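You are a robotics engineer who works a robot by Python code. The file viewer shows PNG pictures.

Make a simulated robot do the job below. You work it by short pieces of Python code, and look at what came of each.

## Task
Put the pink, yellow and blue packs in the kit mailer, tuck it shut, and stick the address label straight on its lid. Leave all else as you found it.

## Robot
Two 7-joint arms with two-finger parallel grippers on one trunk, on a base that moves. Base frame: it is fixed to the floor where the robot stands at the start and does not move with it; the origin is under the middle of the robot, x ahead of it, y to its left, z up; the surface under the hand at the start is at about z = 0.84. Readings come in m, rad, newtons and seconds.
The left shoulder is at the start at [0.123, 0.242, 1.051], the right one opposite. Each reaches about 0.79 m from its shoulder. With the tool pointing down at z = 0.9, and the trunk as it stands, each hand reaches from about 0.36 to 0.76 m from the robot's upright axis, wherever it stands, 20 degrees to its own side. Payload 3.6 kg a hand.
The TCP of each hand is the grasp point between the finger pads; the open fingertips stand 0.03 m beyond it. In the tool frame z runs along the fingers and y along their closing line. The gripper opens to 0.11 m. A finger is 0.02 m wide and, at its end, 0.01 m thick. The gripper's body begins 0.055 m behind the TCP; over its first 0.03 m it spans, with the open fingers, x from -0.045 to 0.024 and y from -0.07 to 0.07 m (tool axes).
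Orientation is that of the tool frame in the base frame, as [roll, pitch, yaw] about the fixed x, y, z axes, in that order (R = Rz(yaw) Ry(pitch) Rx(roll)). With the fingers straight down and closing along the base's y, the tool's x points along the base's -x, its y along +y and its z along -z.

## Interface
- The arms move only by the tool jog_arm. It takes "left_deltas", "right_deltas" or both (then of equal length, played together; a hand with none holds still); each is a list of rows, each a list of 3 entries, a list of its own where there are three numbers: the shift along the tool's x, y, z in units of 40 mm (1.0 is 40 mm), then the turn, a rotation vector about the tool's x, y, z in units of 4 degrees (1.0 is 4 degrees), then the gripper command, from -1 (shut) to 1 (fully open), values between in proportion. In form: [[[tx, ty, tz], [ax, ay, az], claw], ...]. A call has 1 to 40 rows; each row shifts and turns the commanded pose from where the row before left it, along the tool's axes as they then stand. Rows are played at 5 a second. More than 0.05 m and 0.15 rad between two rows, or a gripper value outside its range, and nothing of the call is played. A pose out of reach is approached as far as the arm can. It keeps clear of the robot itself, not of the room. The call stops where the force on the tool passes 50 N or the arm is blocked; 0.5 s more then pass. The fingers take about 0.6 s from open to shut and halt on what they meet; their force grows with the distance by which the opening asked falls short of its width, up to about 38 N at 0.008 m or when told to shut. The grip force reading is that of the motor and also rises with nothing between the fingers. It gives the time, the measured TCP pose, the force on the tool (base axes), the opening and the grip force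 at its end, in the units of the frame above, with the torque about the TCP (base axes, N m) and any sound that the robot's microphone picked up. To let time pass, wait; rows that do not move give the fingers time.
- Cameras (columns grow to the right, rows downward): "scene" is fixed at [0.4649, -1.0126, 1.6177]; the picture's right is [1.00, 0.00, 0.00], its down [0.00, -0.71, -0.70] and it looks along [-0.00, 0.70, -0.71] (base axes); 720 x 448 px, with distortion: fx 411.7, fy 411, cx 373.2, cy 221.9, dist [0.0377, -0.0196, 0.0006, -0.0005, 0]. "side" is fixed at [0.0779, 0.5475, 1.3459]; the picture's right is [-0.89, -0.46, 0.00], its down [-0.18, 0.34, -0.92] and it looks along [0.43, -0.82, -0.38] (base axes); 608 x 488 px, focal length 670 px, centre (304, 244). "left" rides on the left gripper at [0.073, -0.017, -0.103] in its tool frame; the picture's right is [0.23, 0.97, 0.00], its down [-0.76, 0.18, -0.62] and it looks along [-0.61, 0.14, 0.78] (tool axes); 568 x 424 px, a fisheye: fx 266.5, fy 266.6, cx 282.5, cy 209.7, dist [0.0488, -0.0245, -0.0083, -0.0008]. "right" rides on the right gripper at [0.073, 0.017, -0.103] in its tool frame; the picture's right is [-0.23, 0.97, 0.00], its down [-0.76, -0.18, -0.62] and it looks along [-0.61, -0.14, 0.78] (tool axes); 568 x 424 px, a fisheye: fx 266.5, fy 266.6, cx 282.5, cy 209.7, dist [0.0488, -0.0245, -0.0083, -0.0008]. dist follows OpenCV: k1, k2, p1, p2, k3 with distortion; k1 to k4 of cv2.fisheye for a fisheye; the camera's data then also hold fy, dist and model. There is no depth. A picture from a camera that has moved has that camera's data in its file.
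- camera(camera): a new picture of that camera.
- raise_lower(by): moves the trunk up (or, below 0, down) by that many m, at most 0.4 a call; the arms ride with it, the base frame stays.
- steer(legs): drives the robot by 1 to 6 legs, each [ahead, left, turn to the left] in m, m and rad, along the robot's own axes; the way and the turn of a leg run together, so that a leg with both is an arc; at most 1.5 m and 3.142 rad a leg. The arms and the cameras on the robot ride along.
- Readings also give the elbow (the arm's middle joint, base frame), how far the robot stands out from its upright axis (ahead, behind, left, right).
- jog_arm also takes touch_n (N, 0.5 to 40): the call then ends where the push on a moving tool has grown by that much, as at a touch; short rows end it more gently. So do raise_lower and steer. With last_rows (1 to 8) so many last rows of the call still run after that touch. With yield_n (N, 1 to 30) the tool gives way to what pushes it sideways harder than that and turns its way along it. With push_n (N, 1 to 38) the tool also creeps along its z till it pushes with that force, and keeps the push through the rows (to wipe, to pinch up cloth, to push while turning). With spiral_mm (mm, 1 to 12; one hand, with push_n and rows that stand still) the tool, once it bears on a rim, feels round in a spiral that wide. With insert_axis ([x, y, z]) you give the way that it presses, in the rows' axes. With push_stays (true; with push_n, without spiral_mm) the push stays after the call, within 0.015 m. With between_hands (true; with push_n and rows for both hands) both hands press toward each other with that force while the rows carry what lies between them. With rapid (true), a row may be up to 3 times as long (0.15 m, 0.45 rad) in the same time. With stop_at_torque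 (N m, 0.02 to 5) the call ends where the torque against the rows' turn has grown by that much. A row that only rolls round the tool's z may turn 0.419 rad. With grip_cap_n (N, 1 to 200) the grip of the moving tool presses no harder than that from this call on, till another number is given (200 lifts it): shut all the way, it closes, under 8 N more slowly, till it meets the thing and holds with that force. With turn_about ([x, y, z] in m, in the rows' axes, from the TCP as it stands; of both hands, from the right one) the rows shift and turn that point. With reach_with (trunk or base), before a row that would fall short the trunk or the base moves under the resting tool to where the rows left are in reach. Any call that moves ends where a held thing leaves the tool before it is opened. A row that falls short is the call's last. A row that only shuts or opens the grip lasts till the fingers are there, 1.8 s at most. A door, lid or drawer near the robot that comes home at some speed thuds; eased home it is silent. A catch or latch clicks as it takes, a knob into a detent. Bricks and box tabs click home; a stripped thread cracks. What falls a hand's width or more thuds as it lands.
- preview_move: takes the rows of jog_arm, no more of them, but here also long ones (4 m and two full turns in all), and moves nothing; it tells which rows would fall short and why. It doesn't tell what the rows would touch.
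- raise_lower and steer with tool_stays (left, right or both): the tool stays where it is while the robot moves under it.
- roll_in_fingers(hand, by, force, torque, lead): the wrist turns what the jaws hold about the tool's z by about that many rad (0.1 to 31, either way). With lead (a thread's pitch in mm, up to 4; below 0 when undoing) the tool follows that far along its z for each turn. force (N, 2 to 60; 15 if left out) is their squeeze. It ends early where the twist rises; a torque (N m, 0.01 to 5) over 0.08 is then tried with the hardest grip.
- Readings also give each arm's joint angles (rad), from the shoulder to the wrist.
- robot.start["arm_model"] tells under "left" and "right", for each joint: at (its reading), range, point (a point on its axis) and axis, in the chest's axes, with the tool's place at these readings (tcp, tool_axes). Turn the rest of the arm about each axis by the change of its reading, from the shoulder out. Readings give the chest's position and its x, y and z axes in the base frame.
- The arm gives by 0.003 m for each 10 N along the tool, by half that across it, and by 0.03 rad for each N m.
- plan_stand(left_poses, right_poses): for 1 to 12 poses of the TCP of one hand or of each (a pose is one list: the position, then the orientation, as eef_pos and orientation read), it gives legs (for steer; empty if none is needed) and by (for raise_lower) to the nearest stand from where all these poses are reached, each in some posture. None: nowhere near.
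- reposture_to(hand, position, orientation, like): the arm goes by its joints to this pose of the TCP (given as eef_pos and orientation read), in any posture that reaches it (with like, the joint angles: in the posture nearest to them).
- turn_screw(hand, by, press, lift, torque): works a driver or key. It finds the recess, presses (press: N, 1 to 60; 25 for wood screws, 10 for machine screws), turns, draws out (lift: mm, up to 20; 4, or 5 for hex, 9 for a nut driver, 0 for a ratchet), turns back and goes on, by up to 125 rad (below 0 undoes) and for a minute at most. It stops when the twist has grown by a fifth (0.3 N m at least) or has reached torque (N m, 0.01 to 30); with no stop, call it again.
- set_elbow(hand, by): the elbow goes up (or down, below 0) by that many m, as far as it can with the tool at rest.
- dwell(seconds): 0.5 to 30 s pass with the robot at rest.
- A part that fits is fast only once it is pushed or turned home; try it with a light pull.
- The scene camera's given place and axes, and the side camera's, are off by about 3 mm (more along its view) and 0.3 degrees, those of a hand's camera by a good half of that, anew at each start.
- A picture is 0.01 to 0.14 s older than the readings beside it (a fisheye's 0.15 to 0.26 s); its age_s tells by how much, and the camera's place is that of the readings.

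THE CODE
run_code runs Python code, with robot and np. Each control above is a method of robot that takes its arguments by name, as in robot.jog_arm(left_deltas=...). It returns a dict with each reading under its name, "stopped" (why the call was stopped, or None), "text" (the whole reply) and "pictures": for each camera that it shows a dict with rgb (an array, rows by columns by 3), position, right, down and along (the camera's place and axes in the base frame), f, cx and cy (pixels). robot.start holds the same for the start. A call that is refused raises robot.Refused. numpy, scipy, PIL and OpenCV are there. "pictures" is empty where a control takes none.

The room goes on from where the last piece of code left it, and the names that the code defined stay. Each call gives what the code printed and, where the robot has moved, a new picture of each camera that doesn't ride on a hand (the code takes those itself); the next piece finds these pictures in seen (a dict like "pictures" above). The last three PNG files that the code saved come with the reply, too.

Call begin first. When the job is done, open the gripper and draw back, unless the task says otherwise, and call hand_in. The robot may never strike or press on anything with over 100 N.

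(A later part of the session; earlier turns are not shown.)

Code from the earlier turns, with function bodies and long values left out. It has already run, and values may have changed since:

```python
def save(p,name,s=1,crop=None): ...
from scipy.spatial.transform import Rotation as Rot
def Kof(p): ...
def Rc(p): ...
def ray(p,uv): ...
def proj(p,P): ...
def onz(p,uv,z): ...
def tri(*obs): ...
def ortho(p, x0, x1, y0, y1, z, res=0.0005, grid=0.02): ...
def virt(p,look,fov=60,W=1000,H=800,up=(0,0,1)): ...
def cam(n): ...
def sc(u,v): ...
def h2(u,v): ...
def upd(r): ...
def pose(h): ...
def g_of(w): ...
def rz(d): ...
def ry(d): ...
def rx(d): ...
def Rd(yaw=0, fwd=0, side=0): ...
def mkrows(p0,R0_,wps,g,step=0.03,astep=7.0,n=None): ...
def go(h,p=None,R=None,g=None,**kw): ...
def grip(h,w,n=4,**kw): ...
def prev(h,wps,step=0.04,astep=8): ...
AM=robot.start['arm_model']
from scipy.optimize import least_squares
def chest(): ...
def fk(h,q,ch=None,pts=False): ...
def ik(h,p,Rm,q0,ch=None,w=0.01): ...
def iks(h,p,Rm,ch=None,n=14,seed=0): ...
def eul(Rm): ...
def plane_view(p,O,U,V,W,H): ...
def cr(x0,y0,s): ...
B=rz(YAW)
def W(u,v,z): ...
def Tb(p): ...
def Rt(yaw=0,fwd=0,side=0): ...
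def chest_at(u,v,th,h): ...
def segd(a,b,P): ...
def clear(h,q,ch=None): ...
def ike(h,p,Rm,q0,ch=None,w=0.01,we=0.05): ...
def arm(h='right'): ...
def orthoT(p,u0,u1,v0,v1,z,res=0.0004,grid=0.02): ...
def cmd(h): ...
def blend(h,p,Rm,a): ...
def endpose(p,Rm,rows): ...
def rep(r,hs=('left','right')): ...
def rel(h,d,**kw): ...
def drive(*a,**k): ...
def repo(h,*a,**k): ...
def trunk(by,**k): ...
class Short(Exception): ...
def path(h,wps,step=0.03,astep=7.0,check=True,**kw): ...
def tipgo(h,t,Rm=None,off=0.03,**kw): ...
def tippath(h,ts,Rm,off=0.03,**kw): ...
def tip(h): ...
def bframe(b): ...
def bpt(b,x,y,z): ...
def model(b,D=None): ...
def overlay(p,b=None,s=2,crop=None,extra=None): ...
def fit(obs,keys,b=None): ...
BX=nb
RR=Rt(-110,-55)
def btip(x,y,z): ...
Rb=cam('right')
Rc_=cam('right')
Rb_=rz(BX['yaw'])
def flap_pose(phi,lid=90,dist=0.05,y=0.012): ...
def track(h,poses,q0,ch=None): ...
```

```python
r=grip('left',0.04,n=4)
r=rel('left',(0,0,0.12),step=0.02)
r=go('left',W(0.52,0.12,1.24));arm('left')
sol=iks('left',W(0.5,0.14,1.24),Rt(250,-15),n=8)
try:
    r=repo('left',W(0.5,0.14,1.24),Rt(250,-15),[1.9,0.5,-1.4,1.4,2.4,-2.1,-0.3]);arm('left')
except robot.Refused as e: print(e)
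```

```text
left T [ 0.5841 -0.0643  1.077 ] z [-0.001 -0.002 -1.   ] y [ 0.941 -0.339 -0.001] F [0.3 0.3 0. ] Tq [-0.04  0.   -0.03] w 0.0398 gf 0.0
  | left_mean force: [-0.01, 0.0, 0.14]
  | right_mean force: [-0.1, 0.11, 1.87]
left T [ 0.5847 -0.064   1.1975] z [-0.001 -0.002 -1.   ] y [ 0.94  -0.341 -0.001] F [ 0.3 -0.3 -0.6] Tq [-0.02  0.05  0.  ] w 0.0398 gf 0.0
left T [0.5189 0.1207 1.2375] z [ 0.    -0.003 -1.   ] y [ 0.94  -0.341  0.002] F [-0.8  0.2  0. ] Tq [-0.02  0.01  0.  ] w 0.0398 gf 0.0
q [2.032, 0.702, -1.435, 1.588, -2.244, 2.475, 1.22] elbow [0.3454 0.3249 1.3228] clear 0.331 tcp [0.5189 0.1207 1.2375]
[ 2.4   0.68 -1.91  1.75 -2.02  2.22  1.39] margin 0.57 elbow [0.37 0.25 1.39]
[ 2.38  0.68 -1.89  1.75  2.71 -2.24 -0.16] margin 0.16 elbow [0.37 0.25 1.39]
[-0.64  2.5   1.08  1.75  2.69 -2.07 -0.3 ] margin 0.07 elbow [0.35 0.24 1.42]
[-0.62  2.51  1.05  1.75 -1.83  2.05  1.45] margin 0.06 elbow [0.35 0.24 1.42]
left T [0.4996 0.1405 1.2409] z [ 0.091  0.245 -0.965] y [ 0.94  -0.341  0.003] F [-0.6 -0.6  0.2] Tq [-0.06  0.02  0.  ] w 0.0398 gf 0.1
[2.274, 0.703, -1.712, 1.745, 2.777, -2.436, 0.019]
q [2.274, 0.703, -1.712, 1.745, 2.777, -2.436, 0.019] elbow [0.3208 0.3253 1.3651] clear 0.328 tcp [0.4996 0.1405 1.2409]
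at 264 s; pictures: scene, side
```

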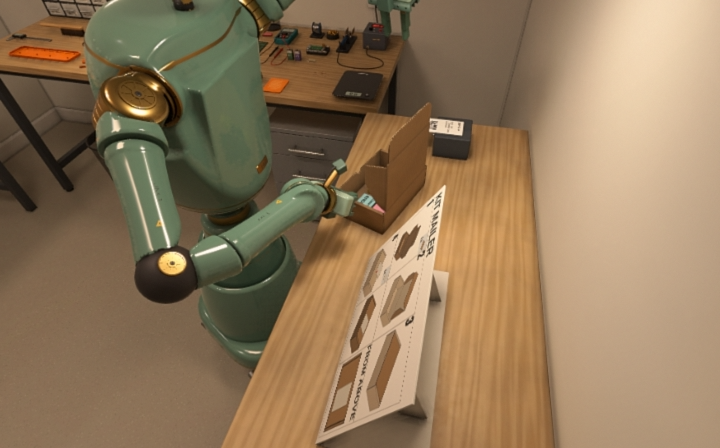

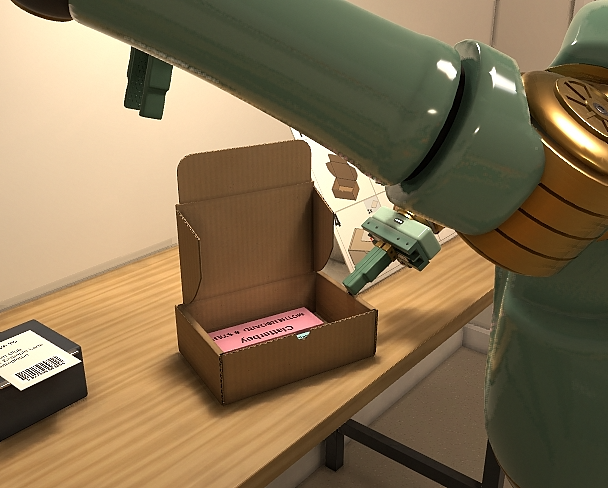

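```python
p0,R0f=flap_pose(0)
r=path('left',[(p0+[0,0,0.075],R0f)]);arm('left')
r=go('left',p0,R0f,step=0.012,touch_n=4);arm('left')
r=rel('right',(0,0,-0.0012),hold=3)
_=prev('left',[flap_pose(a) for a in range(0,111,10)])
save(overlay(cam('left')),'l.png')
```

```text
left T [ 0.5848 -0.0648  1.1791] z [-0.011  0.004 -1.   ] y [ 0.939 -0.344 -0.012] F [-0.  -0.8  1. ] Tq [-0.03  0.   -0.02] w 0.0398 gf 0.0
q [1.97, 0.119, -1.559, 1.07, 2.573, -2.185, -0.176] elbow [0.4039 0.1526 1.311 ] clear 0.234 tcp [ 0.5848 -0.0648  1.1791]
left T [ 0.581  -0.0633  1.1055] z [-0.004 -0.001 -1.   ] y [ 0.938 -0.346 -0.004] F [0.6 0.2 1.2] Tq [-0.01  0.04  0.01] w 0.0398 gf 0.1
q [1.824, 0.169, -1.555, 1.206, 2.368, -2.035, -0.194] elbow [0.414  0.1701 1.2659] clear 0.170 tcp [ 0.581  -0.0633  1.1055]
right T [ 0.4466 -0.1672  0.9403] z [ 0.286  0.769 -0.572] y [ 0.938 -0.346  0.004] F [0.2 0.8 3.8] Tq [ 0.05  0.02 -0.02] w 0.0 gf 16.3
  | left_mean force: [0.11, 0.09, -0.11]
  | right_mean force: [-0.18, -0.32, 3.11]
23 every row is in reach
at 270 s; pictures: scene, side, l.png
```

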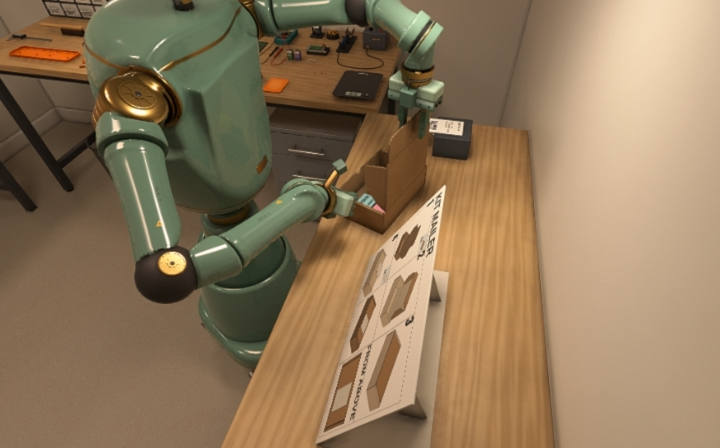

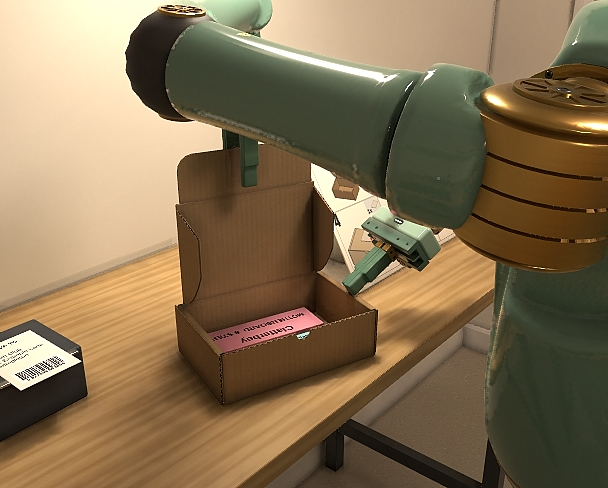

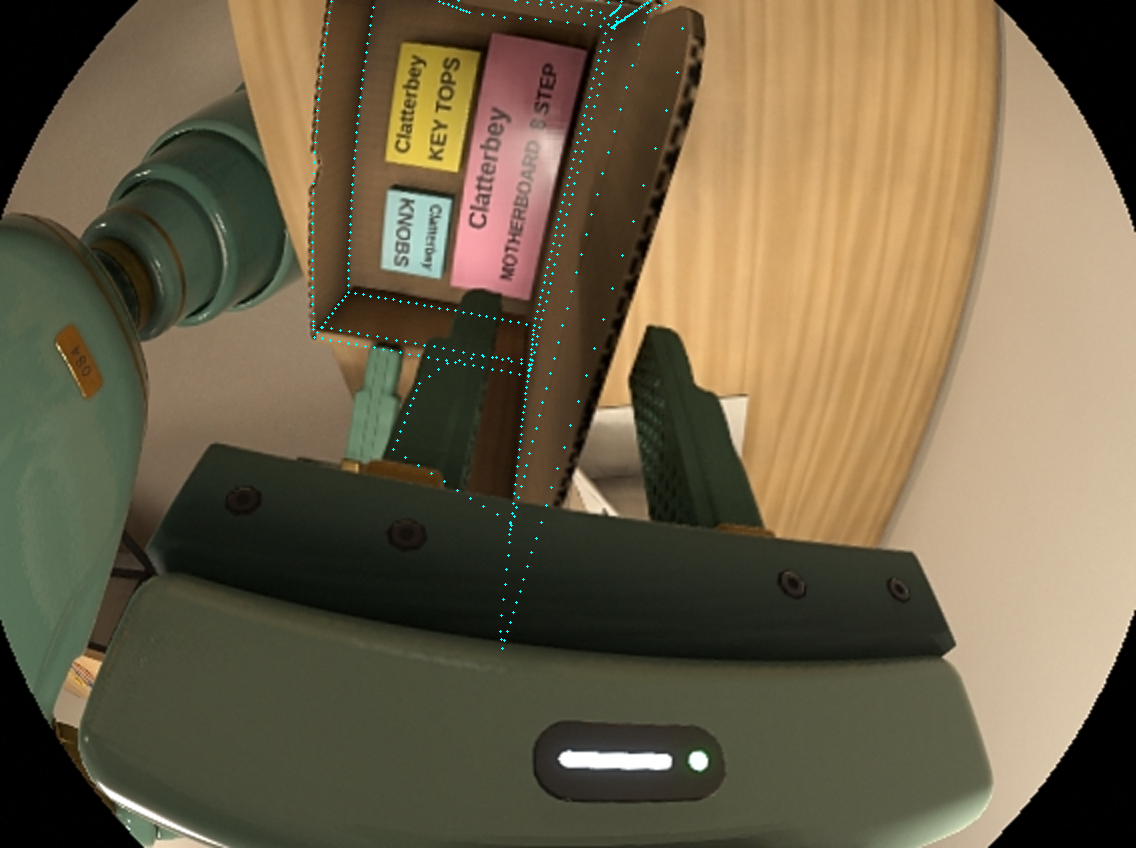

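```python
r=grip('left',0.006,n=5)
r=path('left',[flap_pose(a,90-a*0.04) for a in range(5,61,5)],astep=2.6,step=0.01,hold=3,touch_n=10);arm('left');rep(r,('right',))
Ra=cam('right');save(overlay(cam('scene'),dict(BX,flap=56,lid=87.6),s=5,crop=(300,60,460,260)),'s.png');save(overlay(cam('left'),dict(BX,flap=56,lid=87.6)),'l.png')
```

```text
left T [ 0.5816 -0.065   1.105 ] z [-0.007 -0.005 -1.   ] y [ 0.939 -0.344 -0.005] F [-0.1 -0.2 -0.8] Tq [-0.01 -0.06  0.02] w 0.0073 gf 0.1
  | left_mean force: [0.03, 0.12, -0.14]
  | right_mean force: [-0.02, -0.08, 3.37]
left T [ 0.5348 -0.0469  1.0811] z [ 0.833 -0.305 -0.462] y [ 0.435 -0.156  0.887] F [-1.6  1.4  3.9] Tq [0.07 0.1  0.02] w 0.006 gf 2.4
  | left_mean force: [-0.9, 1.13, 3.66]
  | right_mean force: [-0.23, -0.37, 3.03]
q [1.47, 0.607, -1.555, 2.26, 0.775, -1.606, 0.326] elbow [0.3715 0.3013 1.1653] clear 0.219 tcp [ 0.5348 -0.0469  1.0811]
right T [ 0.4463 -0.1672  0.9403] z [ 0.287  0.77  -0.57 ] y [ 0.938 -0.347  0.004] F [ 0.  -0.5  1.8] Tq [ 0.06 -0.02  0.05] w 0.0 gf 16.7
  | left_mean force: [-0.9, 1.13, 3.66]
  | right_mean force: [-0.23, -0.37, 3.03]
at 279 s; pictures: scene, side, s.png, l.png
```

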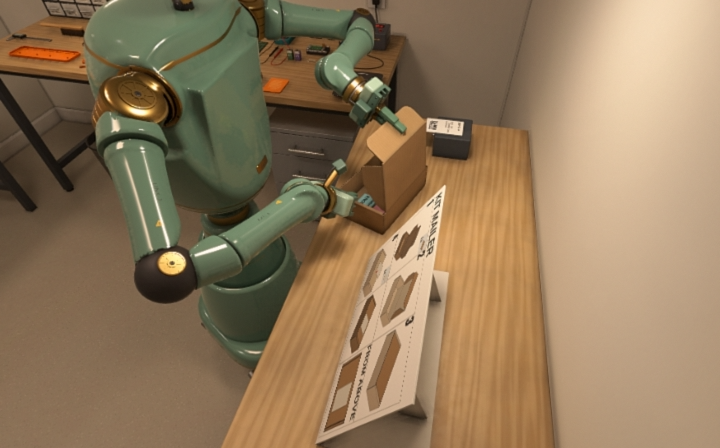

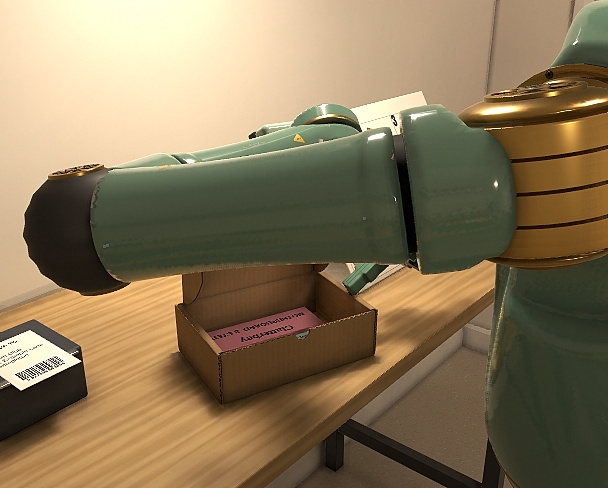

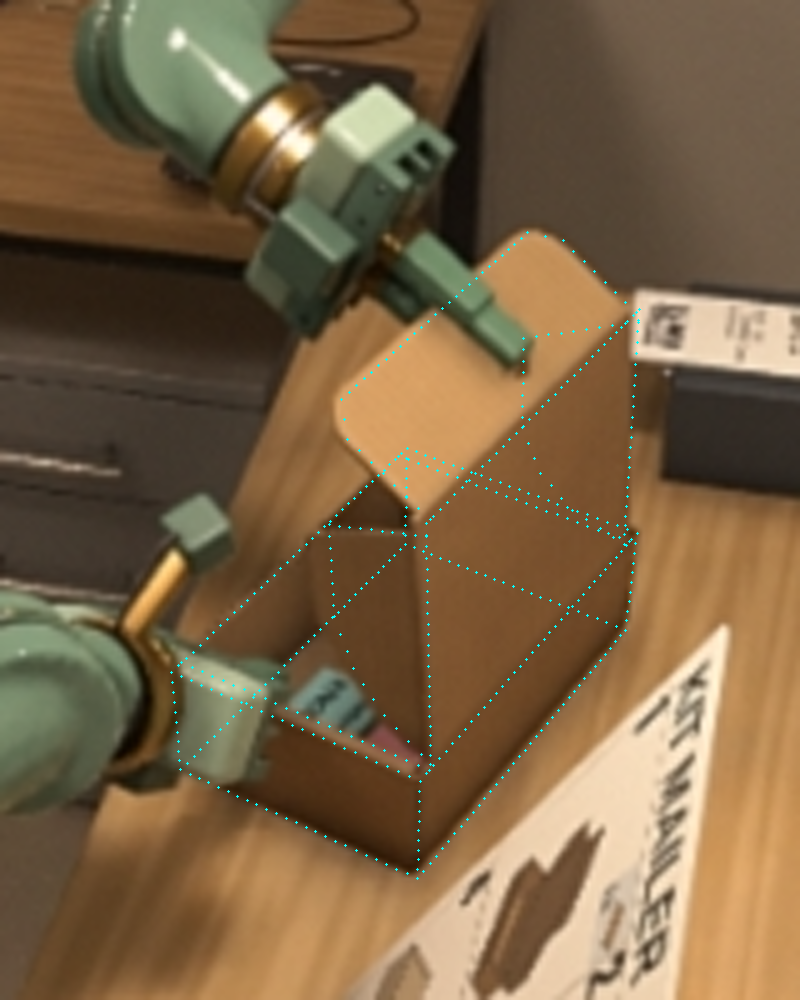

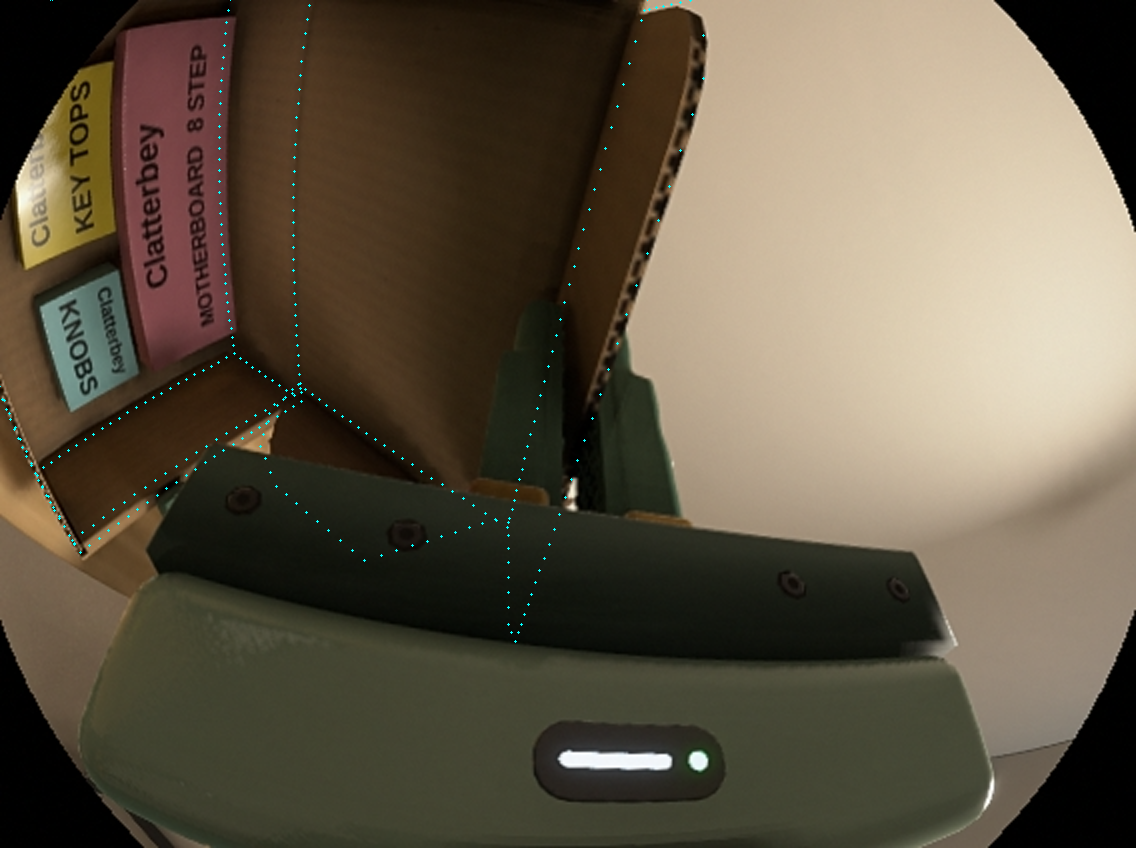

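```python
def fp(a): 
    p,Rm=flap_pose(a,90-a*0.04);return p+np.array([0,0,0.001]),Rm
r=path('left',[fp(a) for a in range(65,91,5)],astep=2.6,step=0.01,hold=3,touch_n=8);arm('left')
if not r['stopped']:
    r=path('left',[fp(a) for a in range(95,111,5)],astep=2.6,step=0.01,hold=5,touch_n=8);arm('left')
b=dict(BX,flap=106,lid=85.6)
save(overlay(cam('right'),b),'r.png');save(overlay(cam('scene'),b,s=5,crop=(300,60,460,260)),'s.png');save(overlay(cam('left'),b),'l.png')
```

```text
left T [ 0.5272 -0.0448  1.0551] z [ 0.937 -0.344  0.065] y [-0.061  0.022  0.998] F [0.3 0.4 4. ] Tq [-0.02  0.03  0.  ] w 0.0056 gf 1.1
  | left_mean force: [-0.77, 0.47, 2.79]
  | right_mean force: [0.18, -0.25, 3.55]
q [1.201, 0.625, -1.738, 2.176, -0.243, -1.529, 0.6] elbow [0.3406 0.3062 1.0976] clear 0.242 tcp [ 0.5272 -0.0448  1.0551]
left T [ 0.5305 -0.0452  1.0379] z [ 0.858 -0.308  0.412] y [-0.388  0.14   0.911] F [-1.3  0.   2.8] Tq [-0.    0.05 -0.05] w 0.0056 gf 1.6
  | left_mean force: [-0.9, 0.24, 2.43]
  | right_mean force: [0.07, -0.05, 3.31]
q [1.079, 0.541, -1.796, 1.895, -0.738, -1.621, 0.922] elbow [0.3323 0.279  1.0642] clear 0.228 tcp [ 0.5305 -0.0452  1.0379]
at 285 s; pictures: scene, side, r.png, s.png, l.png
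```

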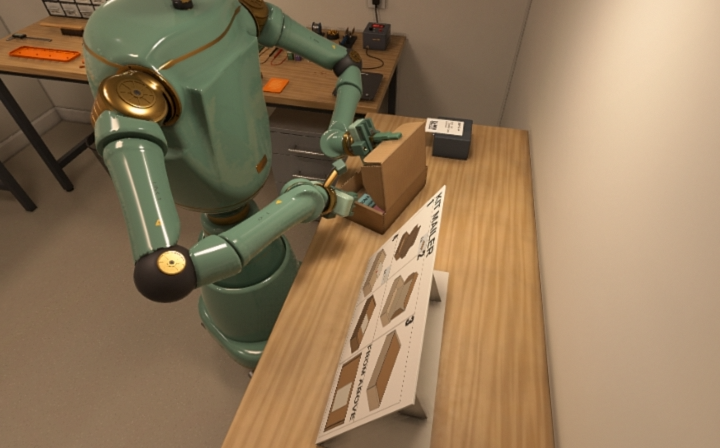

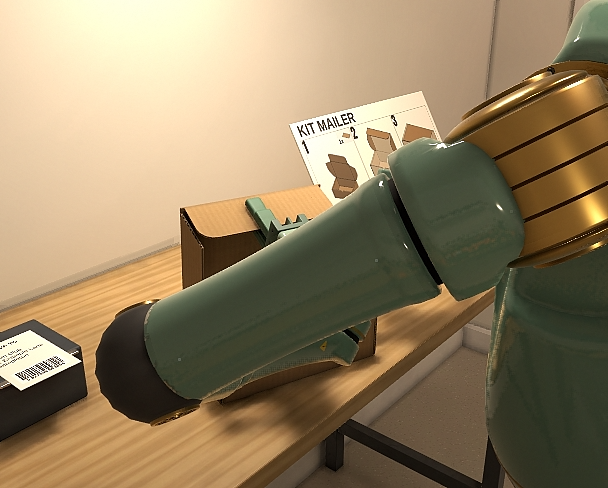

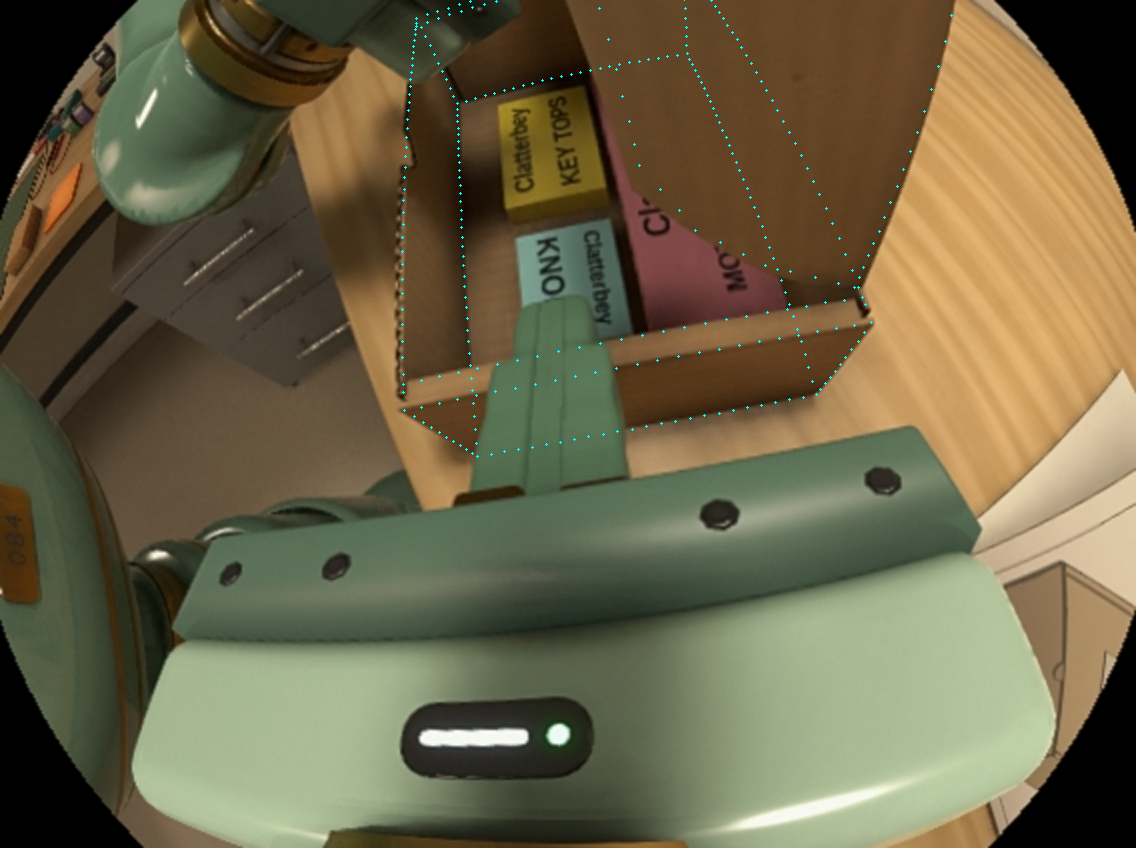

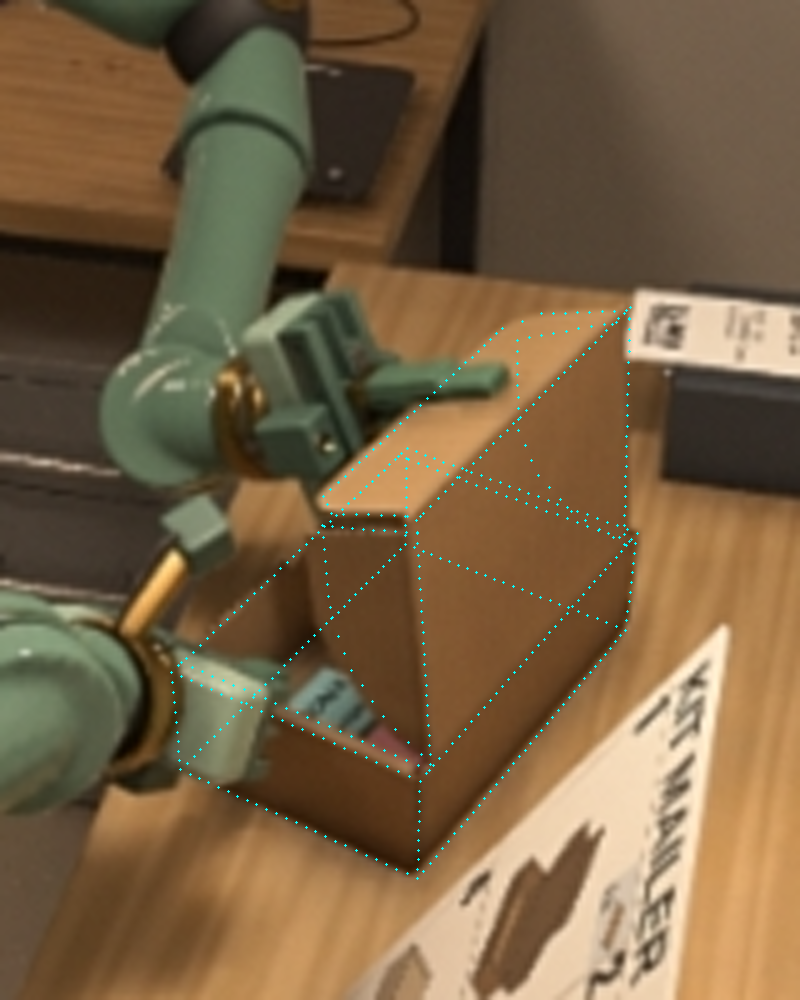

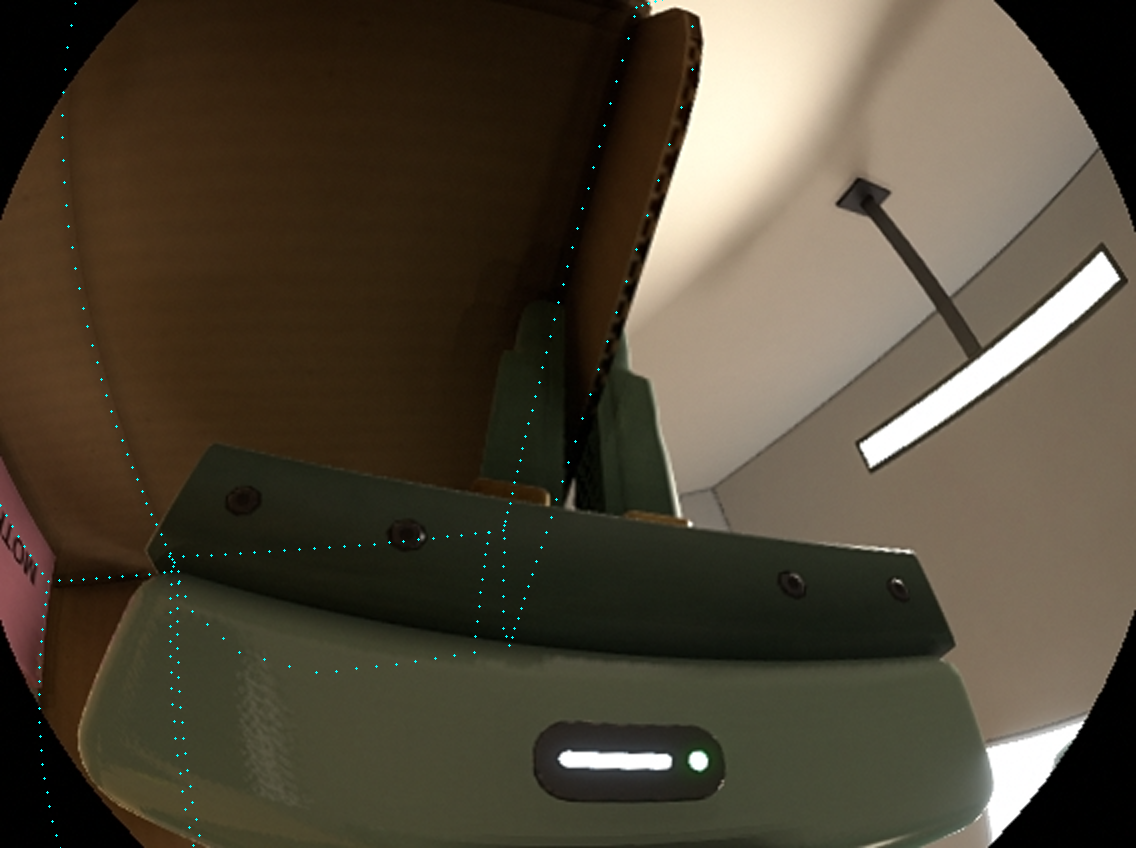

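```python
r=path('left',[fp(a) for a in range(105,74,-5)],astep=5,step=0.01,hold=3);arm('left')
r=grip('left',0.04,n=4)
p,Rm=cmd('left')
r=go('left',p-Rm[:,2]*0.075,step=0.015);arm('left')
b=dict(BX,flap=73,lid=88)
L8=cam('left');S8=cam('scene')
save(overlay(S8,b,s=5,crop=(300,60,460,260)),'s.png');save(overlay(L8,b),'l.png')
```

```text
left T [ 0.5307 -0.045   1.0665] z [ 0.919 -0.334 -0.212] y [ 0.2   -0.068  0.977] F [ 0.3 -0.1  1.2] Tq [ 0.02 -0.01 -0.02] w 0.0052 gf 0.1
  | left_mean force: [0.0, -0.18, 0.66]
  | right_mean force: [-0.02, 0.0, 3.92]
q [1.286, 0.634, -1.614, 2.265, 0.248, -1.548, 0.405] elbow [0.3497 0.3059 1.1192] clear 0.235 tcp [ 0.5307 -0.045   1.0665]
left T [ 0.5306 -0.0466  1.0659] z [ 0.919 -0.334 -0.212] y [ 0.2   -0.068  0.977] F [0.4 0.6 0. ] Tq [0.01 0.   0.  ] w 0.0403 gf 0.0
  | left_mean force: [0.27, 0.05, -0.04]
  | right_mean force: [-0.05, 0.08, 3.54]
Traceback (most recent call last):
  File "code55", line 5, in <module>
    r=go('left',p-Rm[:,2]*0.075,step=0.015);arm('left')
  File "code3", line 45, in go
    def go(h,p=None,R=None,g=None,**kw): return path(h,[(p,R,g)],**kw)
                                                ~~~~^^^^^^^^^^^^^^^^^^
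  File "code33", line 9, in path
    if 'short' in t and 'would fall short' in t: raise Short(t)
                                                 ^^^^^^^^^^^^^^
Short: left hand would fall short: row 4 (row 4: joint 4 at its end (1 is at the shoulder); short by 0.009 m and 0.0 rad; the last pose is in reach with the trunk moved by 0.05 m; with reach_with the robot looks for a place from which the rows are in reach)
at 289 s; pictures: scene, side
```

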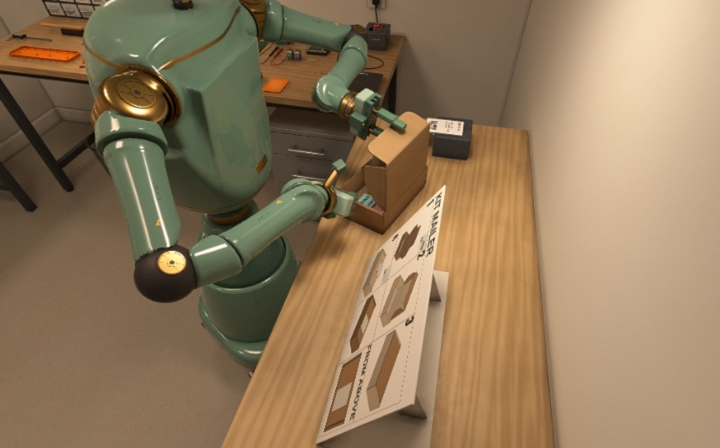

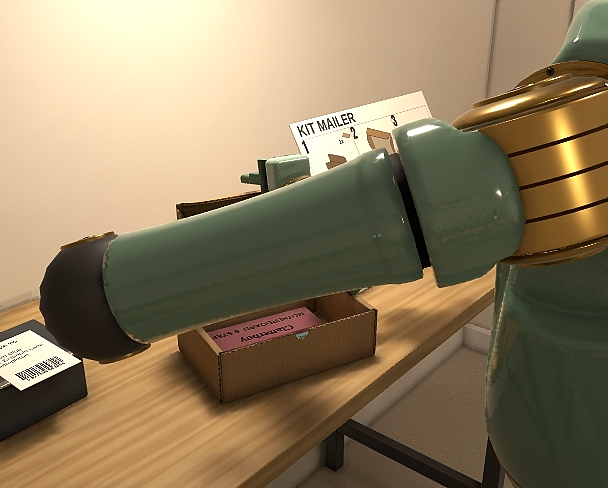

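```python
p,Rm=cmd('left')
r=go('left',p-Rm[:,2]*0.052,step=0.015);arm('left')
r=tippath('right',[btip(-0.02,-0.115,0.95),btip(-0.02,-0.16,1.0)],RR,step=0.015)
r=drive(-0.05,-0.095,0)
b=dict(BX,flap=73,lid=88)
L8=cam('left');S8=cam('scene');R24=cam('right')
save(overlay(S8,b,s=5,crop=(300,60,460,260)),'s.png');save(overlay(L8,b),'l.png');save(overlay(R24,b),'r.png')
```

```text
left T [ 0.4816 -0.0276  1.0774] z [ 0.919 -0.334 -0.212] y [ 0.2   -0.068  0.977] F [ 0.2  0.4 -1. ] Tq [-0.02 -0.02 -0.03] w 0.0403 gf 0.0
q [1.244, 0.698, -1.621, 2.457, 0.276, -1.712, 0.442] elbow [0.3358 0.3235 1.116 ] clear 0.284 tcp [ 0.4816 -0.0276  1.0774]
right T [ 0.4284 -0.2162  1.0157] z [ 0.276  0.771 -0.574] y [ 0.942 -0.336  0.001] F [ 0.2 -1.   0.7] Tq [-0.01  0.01  0.01] w 0.0 gf 15.6
left T [ 0.3922 -0.0292  1.0779] z [ 0.92  -0.334 -0.207] y [ 0.195 -0.069  0.978] F [-0.2 -0.4  0.4] Tq [ 0.03 -0.01  0.01] w 0.0403 gf 0.1
right T [ 0.3362 -0.2145  1.0159] z [ 0.277  0.773 -0.571] y [ 0.942 -0.336  0.001] F [-1.2  0.4  0.1] Tq [ 0.04 -0.04  0.01] w 0.0 gf 16.3
base [-0.0526 -0.1004  0.    ] -0.004001036286535253
at 294 s; pictures: scene, side, s.png, l.png, r.png
```

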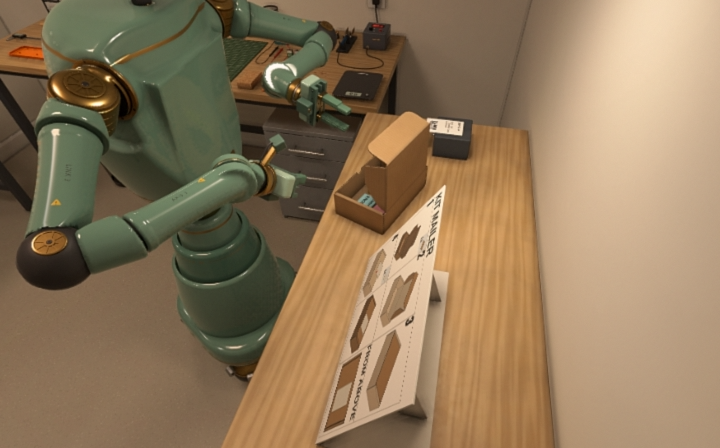

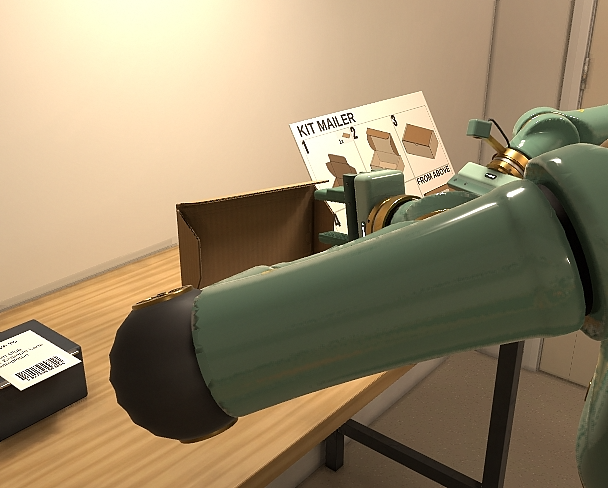

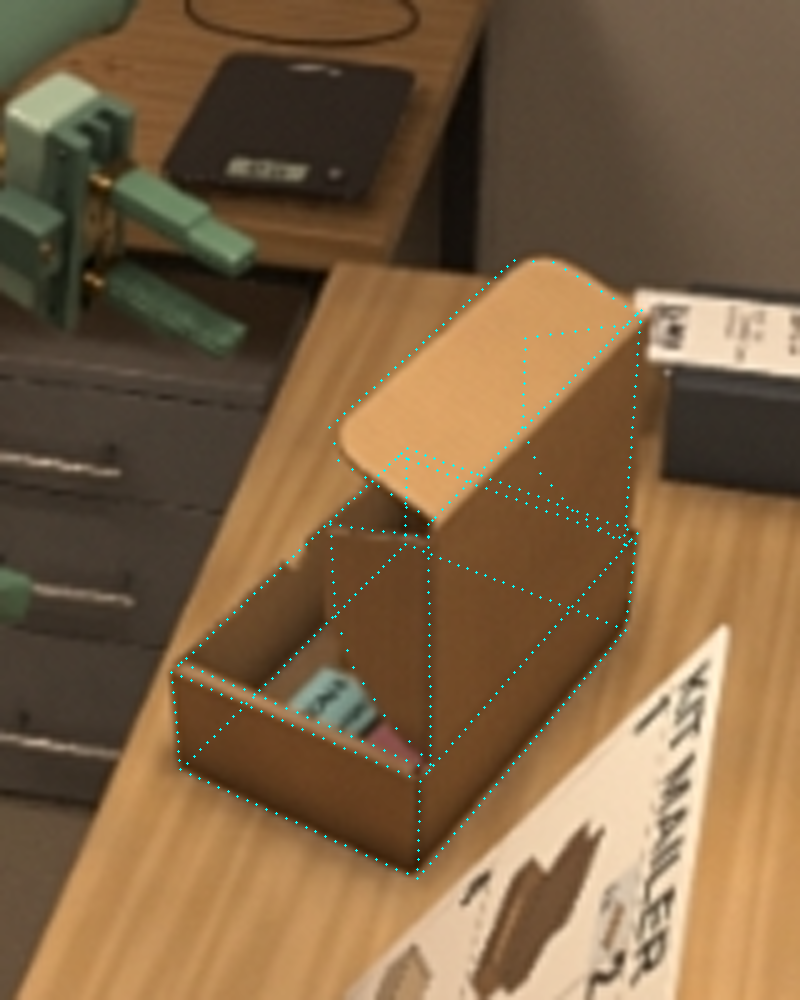

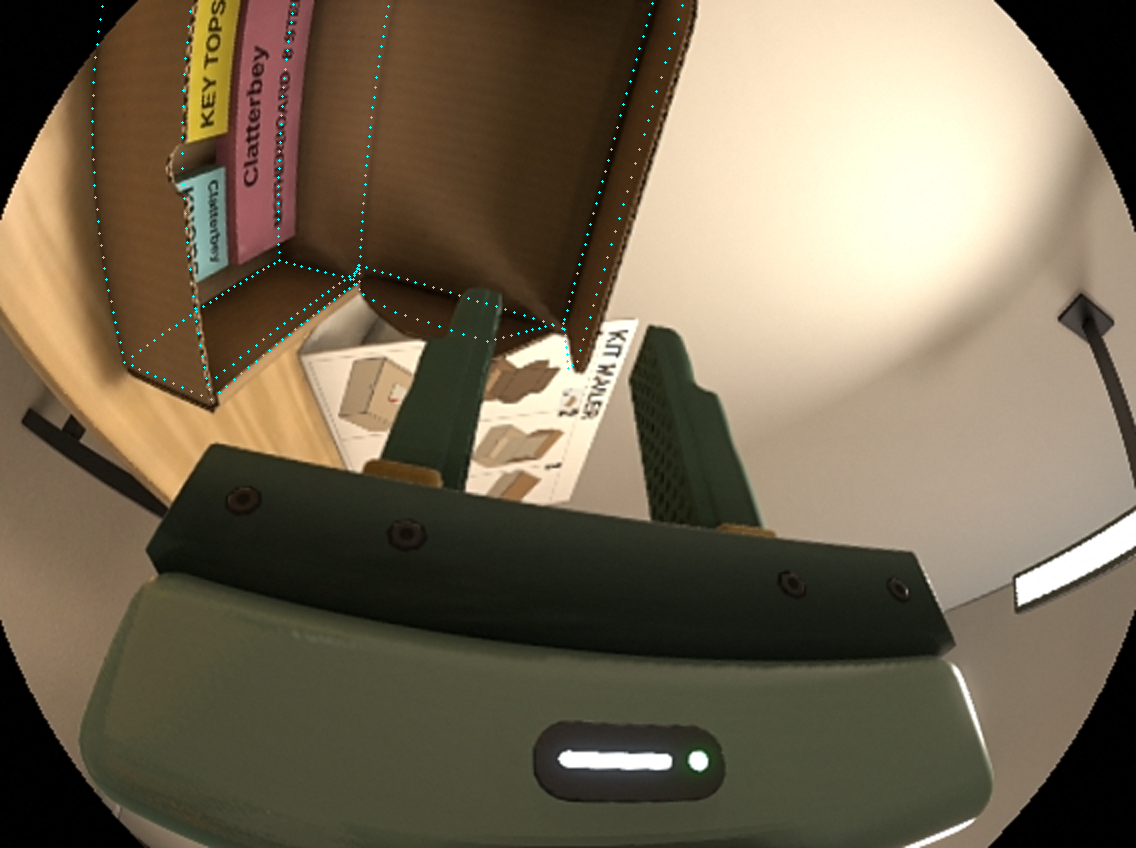

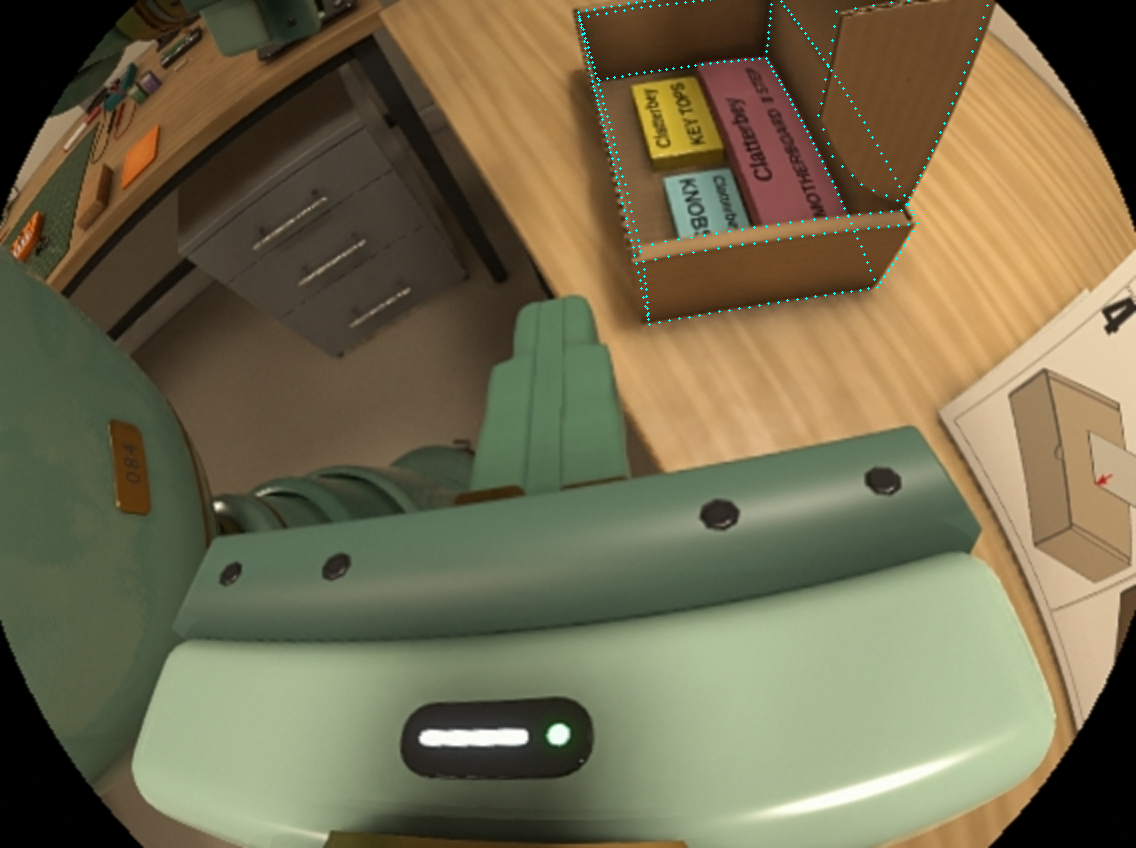

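```python
BX.update(flap=73,lid=90)
r=tipgo('right',(0.36,-0.27,1.08))
r=drive(0.0,-0.095,15)
RA=Rt(160);RB=Rt(160,-70)
def Atip(a,s=0.12,off=0.003):
    a=np.radians(a);return btip(0.0735-s*np.cos(a)+off*np.sin(a)+0.01,0,0.911+s*np.sin(a)+off*np.cos(a))
def P_(t,Rm): return W(*t)-0.03*Rm[:,2]
_=prev('right',[(W(0.47,-0.24,1.17),Rt(-150,-15)),(P_(btip(0.1,0,1.12),RA),RA),(P_(btip(0.1,0,1.03),RA),RA)]+[(P_(Atip(a),RA),RA) for a in(70,50,30,0)])
_=prev('left',[(P_(btip(-0.14,0.03,1.0),RB),RB),(P_(btip(-0.08,0,0.89),RB),RB),(P_(btip(-0.12,0,0.89),RB),RB),(P_(btip(-0.12,0,0.94),RB),RB),(P_(btip(-0.06,0,0.94),RB),RB)])
```

```text
right T [ 0.3558 -0.2935  1.096 ] z [ 0.278  0.771 -0.574] y [ 0.941 -0.338  0.002] F [-0.   0.2 -0.2] Tq [0.02 0.   0.  ] w 0.0 gf 15.8
left T [0.4125 0.0898 1.0785] z [ 0.975 -0.084 -0.208] y [ 0.207 -0.017  0.978] F [-0.6 -0.7  0. ] Tq [-0.    0.02 -0.02] w 0.0403 gf 0.1
right T [ 0.4463 -0.1772  1.0968] z [ 0.064  0.817 -0.574] y [ 0.997 -0.078  0.   ] F [0.1 0.3 0.1] Tq [ 0.04 -0.04 -0.01] w 0.0 gf 16.6
base [ 0.0045 -0.0872  0.    ] 14.892901637114868
27 every row is in reach
21 every row is in reach
at 297 s; pictures: scene, side
```

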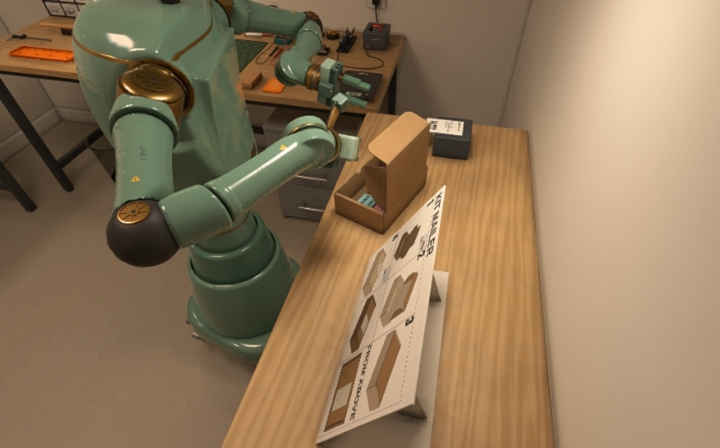

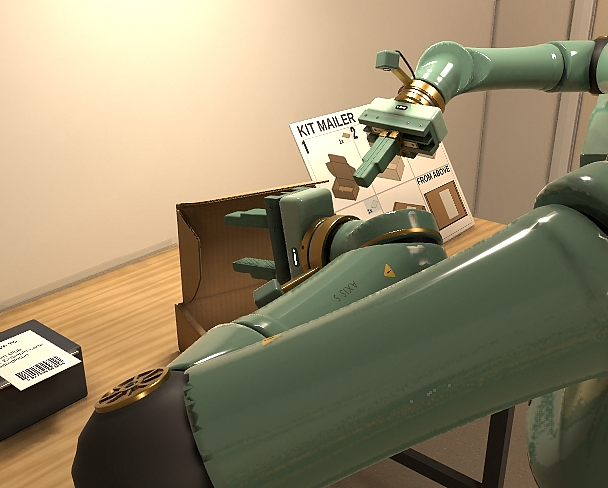

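```python
r=path('right',[(W(0.47,-0.22,1.18),Rt(-150,-15)),(P_(btip(0.1,0,1.13),RA),RA,g_of(0.08))]);arm()
r=path('right',[(P_(btip(0.098,0,1.031),RA),RA)],step=0.015);arm()
r=path('left',[(P_(btip(-0.125,0.03,1.0),RB),RB,g_of(0.07)),(P_(btip(-0.095,0,0.893),RB),RB)],step=0.02);arm('left')
L9=cam('left');R25=cam('right')
save(overlay(L9),'l.png');save(overlay(R25),'r.png')
```

```text
right T [ 0.6009 -0.0818  1.1613] z [ 0.003  0.002 -1.   ] y [-0.344 -0.939 -0.003] F [0.4 0.8 0.8] Tq [ 0.03 -0.01  0.03] w 0.08 gf 0.2
q [1.859, 0.349, -1.452, 1.105, -2.316, 2.26, 0.569] elbow [ 0.433  -0.3103  1.2828] clear 0.206 tcp [ 0.6009 -0.0818  1.1613]
right T [ 0.6009 -0.0822  1.0627] z [ 0.003  0.002 -1.   ] y [-0.342 -0.94  -0.003] F [ 0.4 -0.4  0.2] Tq [-0.01 -0.03 -0.02] w 0.08 gf 0.1
q [1.648, 0.393, -1.421, 1.21, -2.353, 2.075, 0.717] elbow [ 0.4378 -0.3208  1.2188] clear 0.122 tcp [ 0.6009 -0.0822  1.0627]
left T [ 0.3933 -0.0089  0.9025] z [ 0.884 -0.321 -0.341] y [-0.342 -0.94  -0.001] F [-0.6 -0.   0.4] Tq [ 0.01 -0.02  0.  ] w 0.0704 gf 0.0
q [1.367, 0.297, -2.251, 2.058, 0.014, -1.552, -0.707] elbow [0.2537 0.2999 1.1157] clear 0.361 tcp [ 0.3933 -0.0089  0.9025]
at 308 s; pictures: scene, side, l.png, r.png
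```

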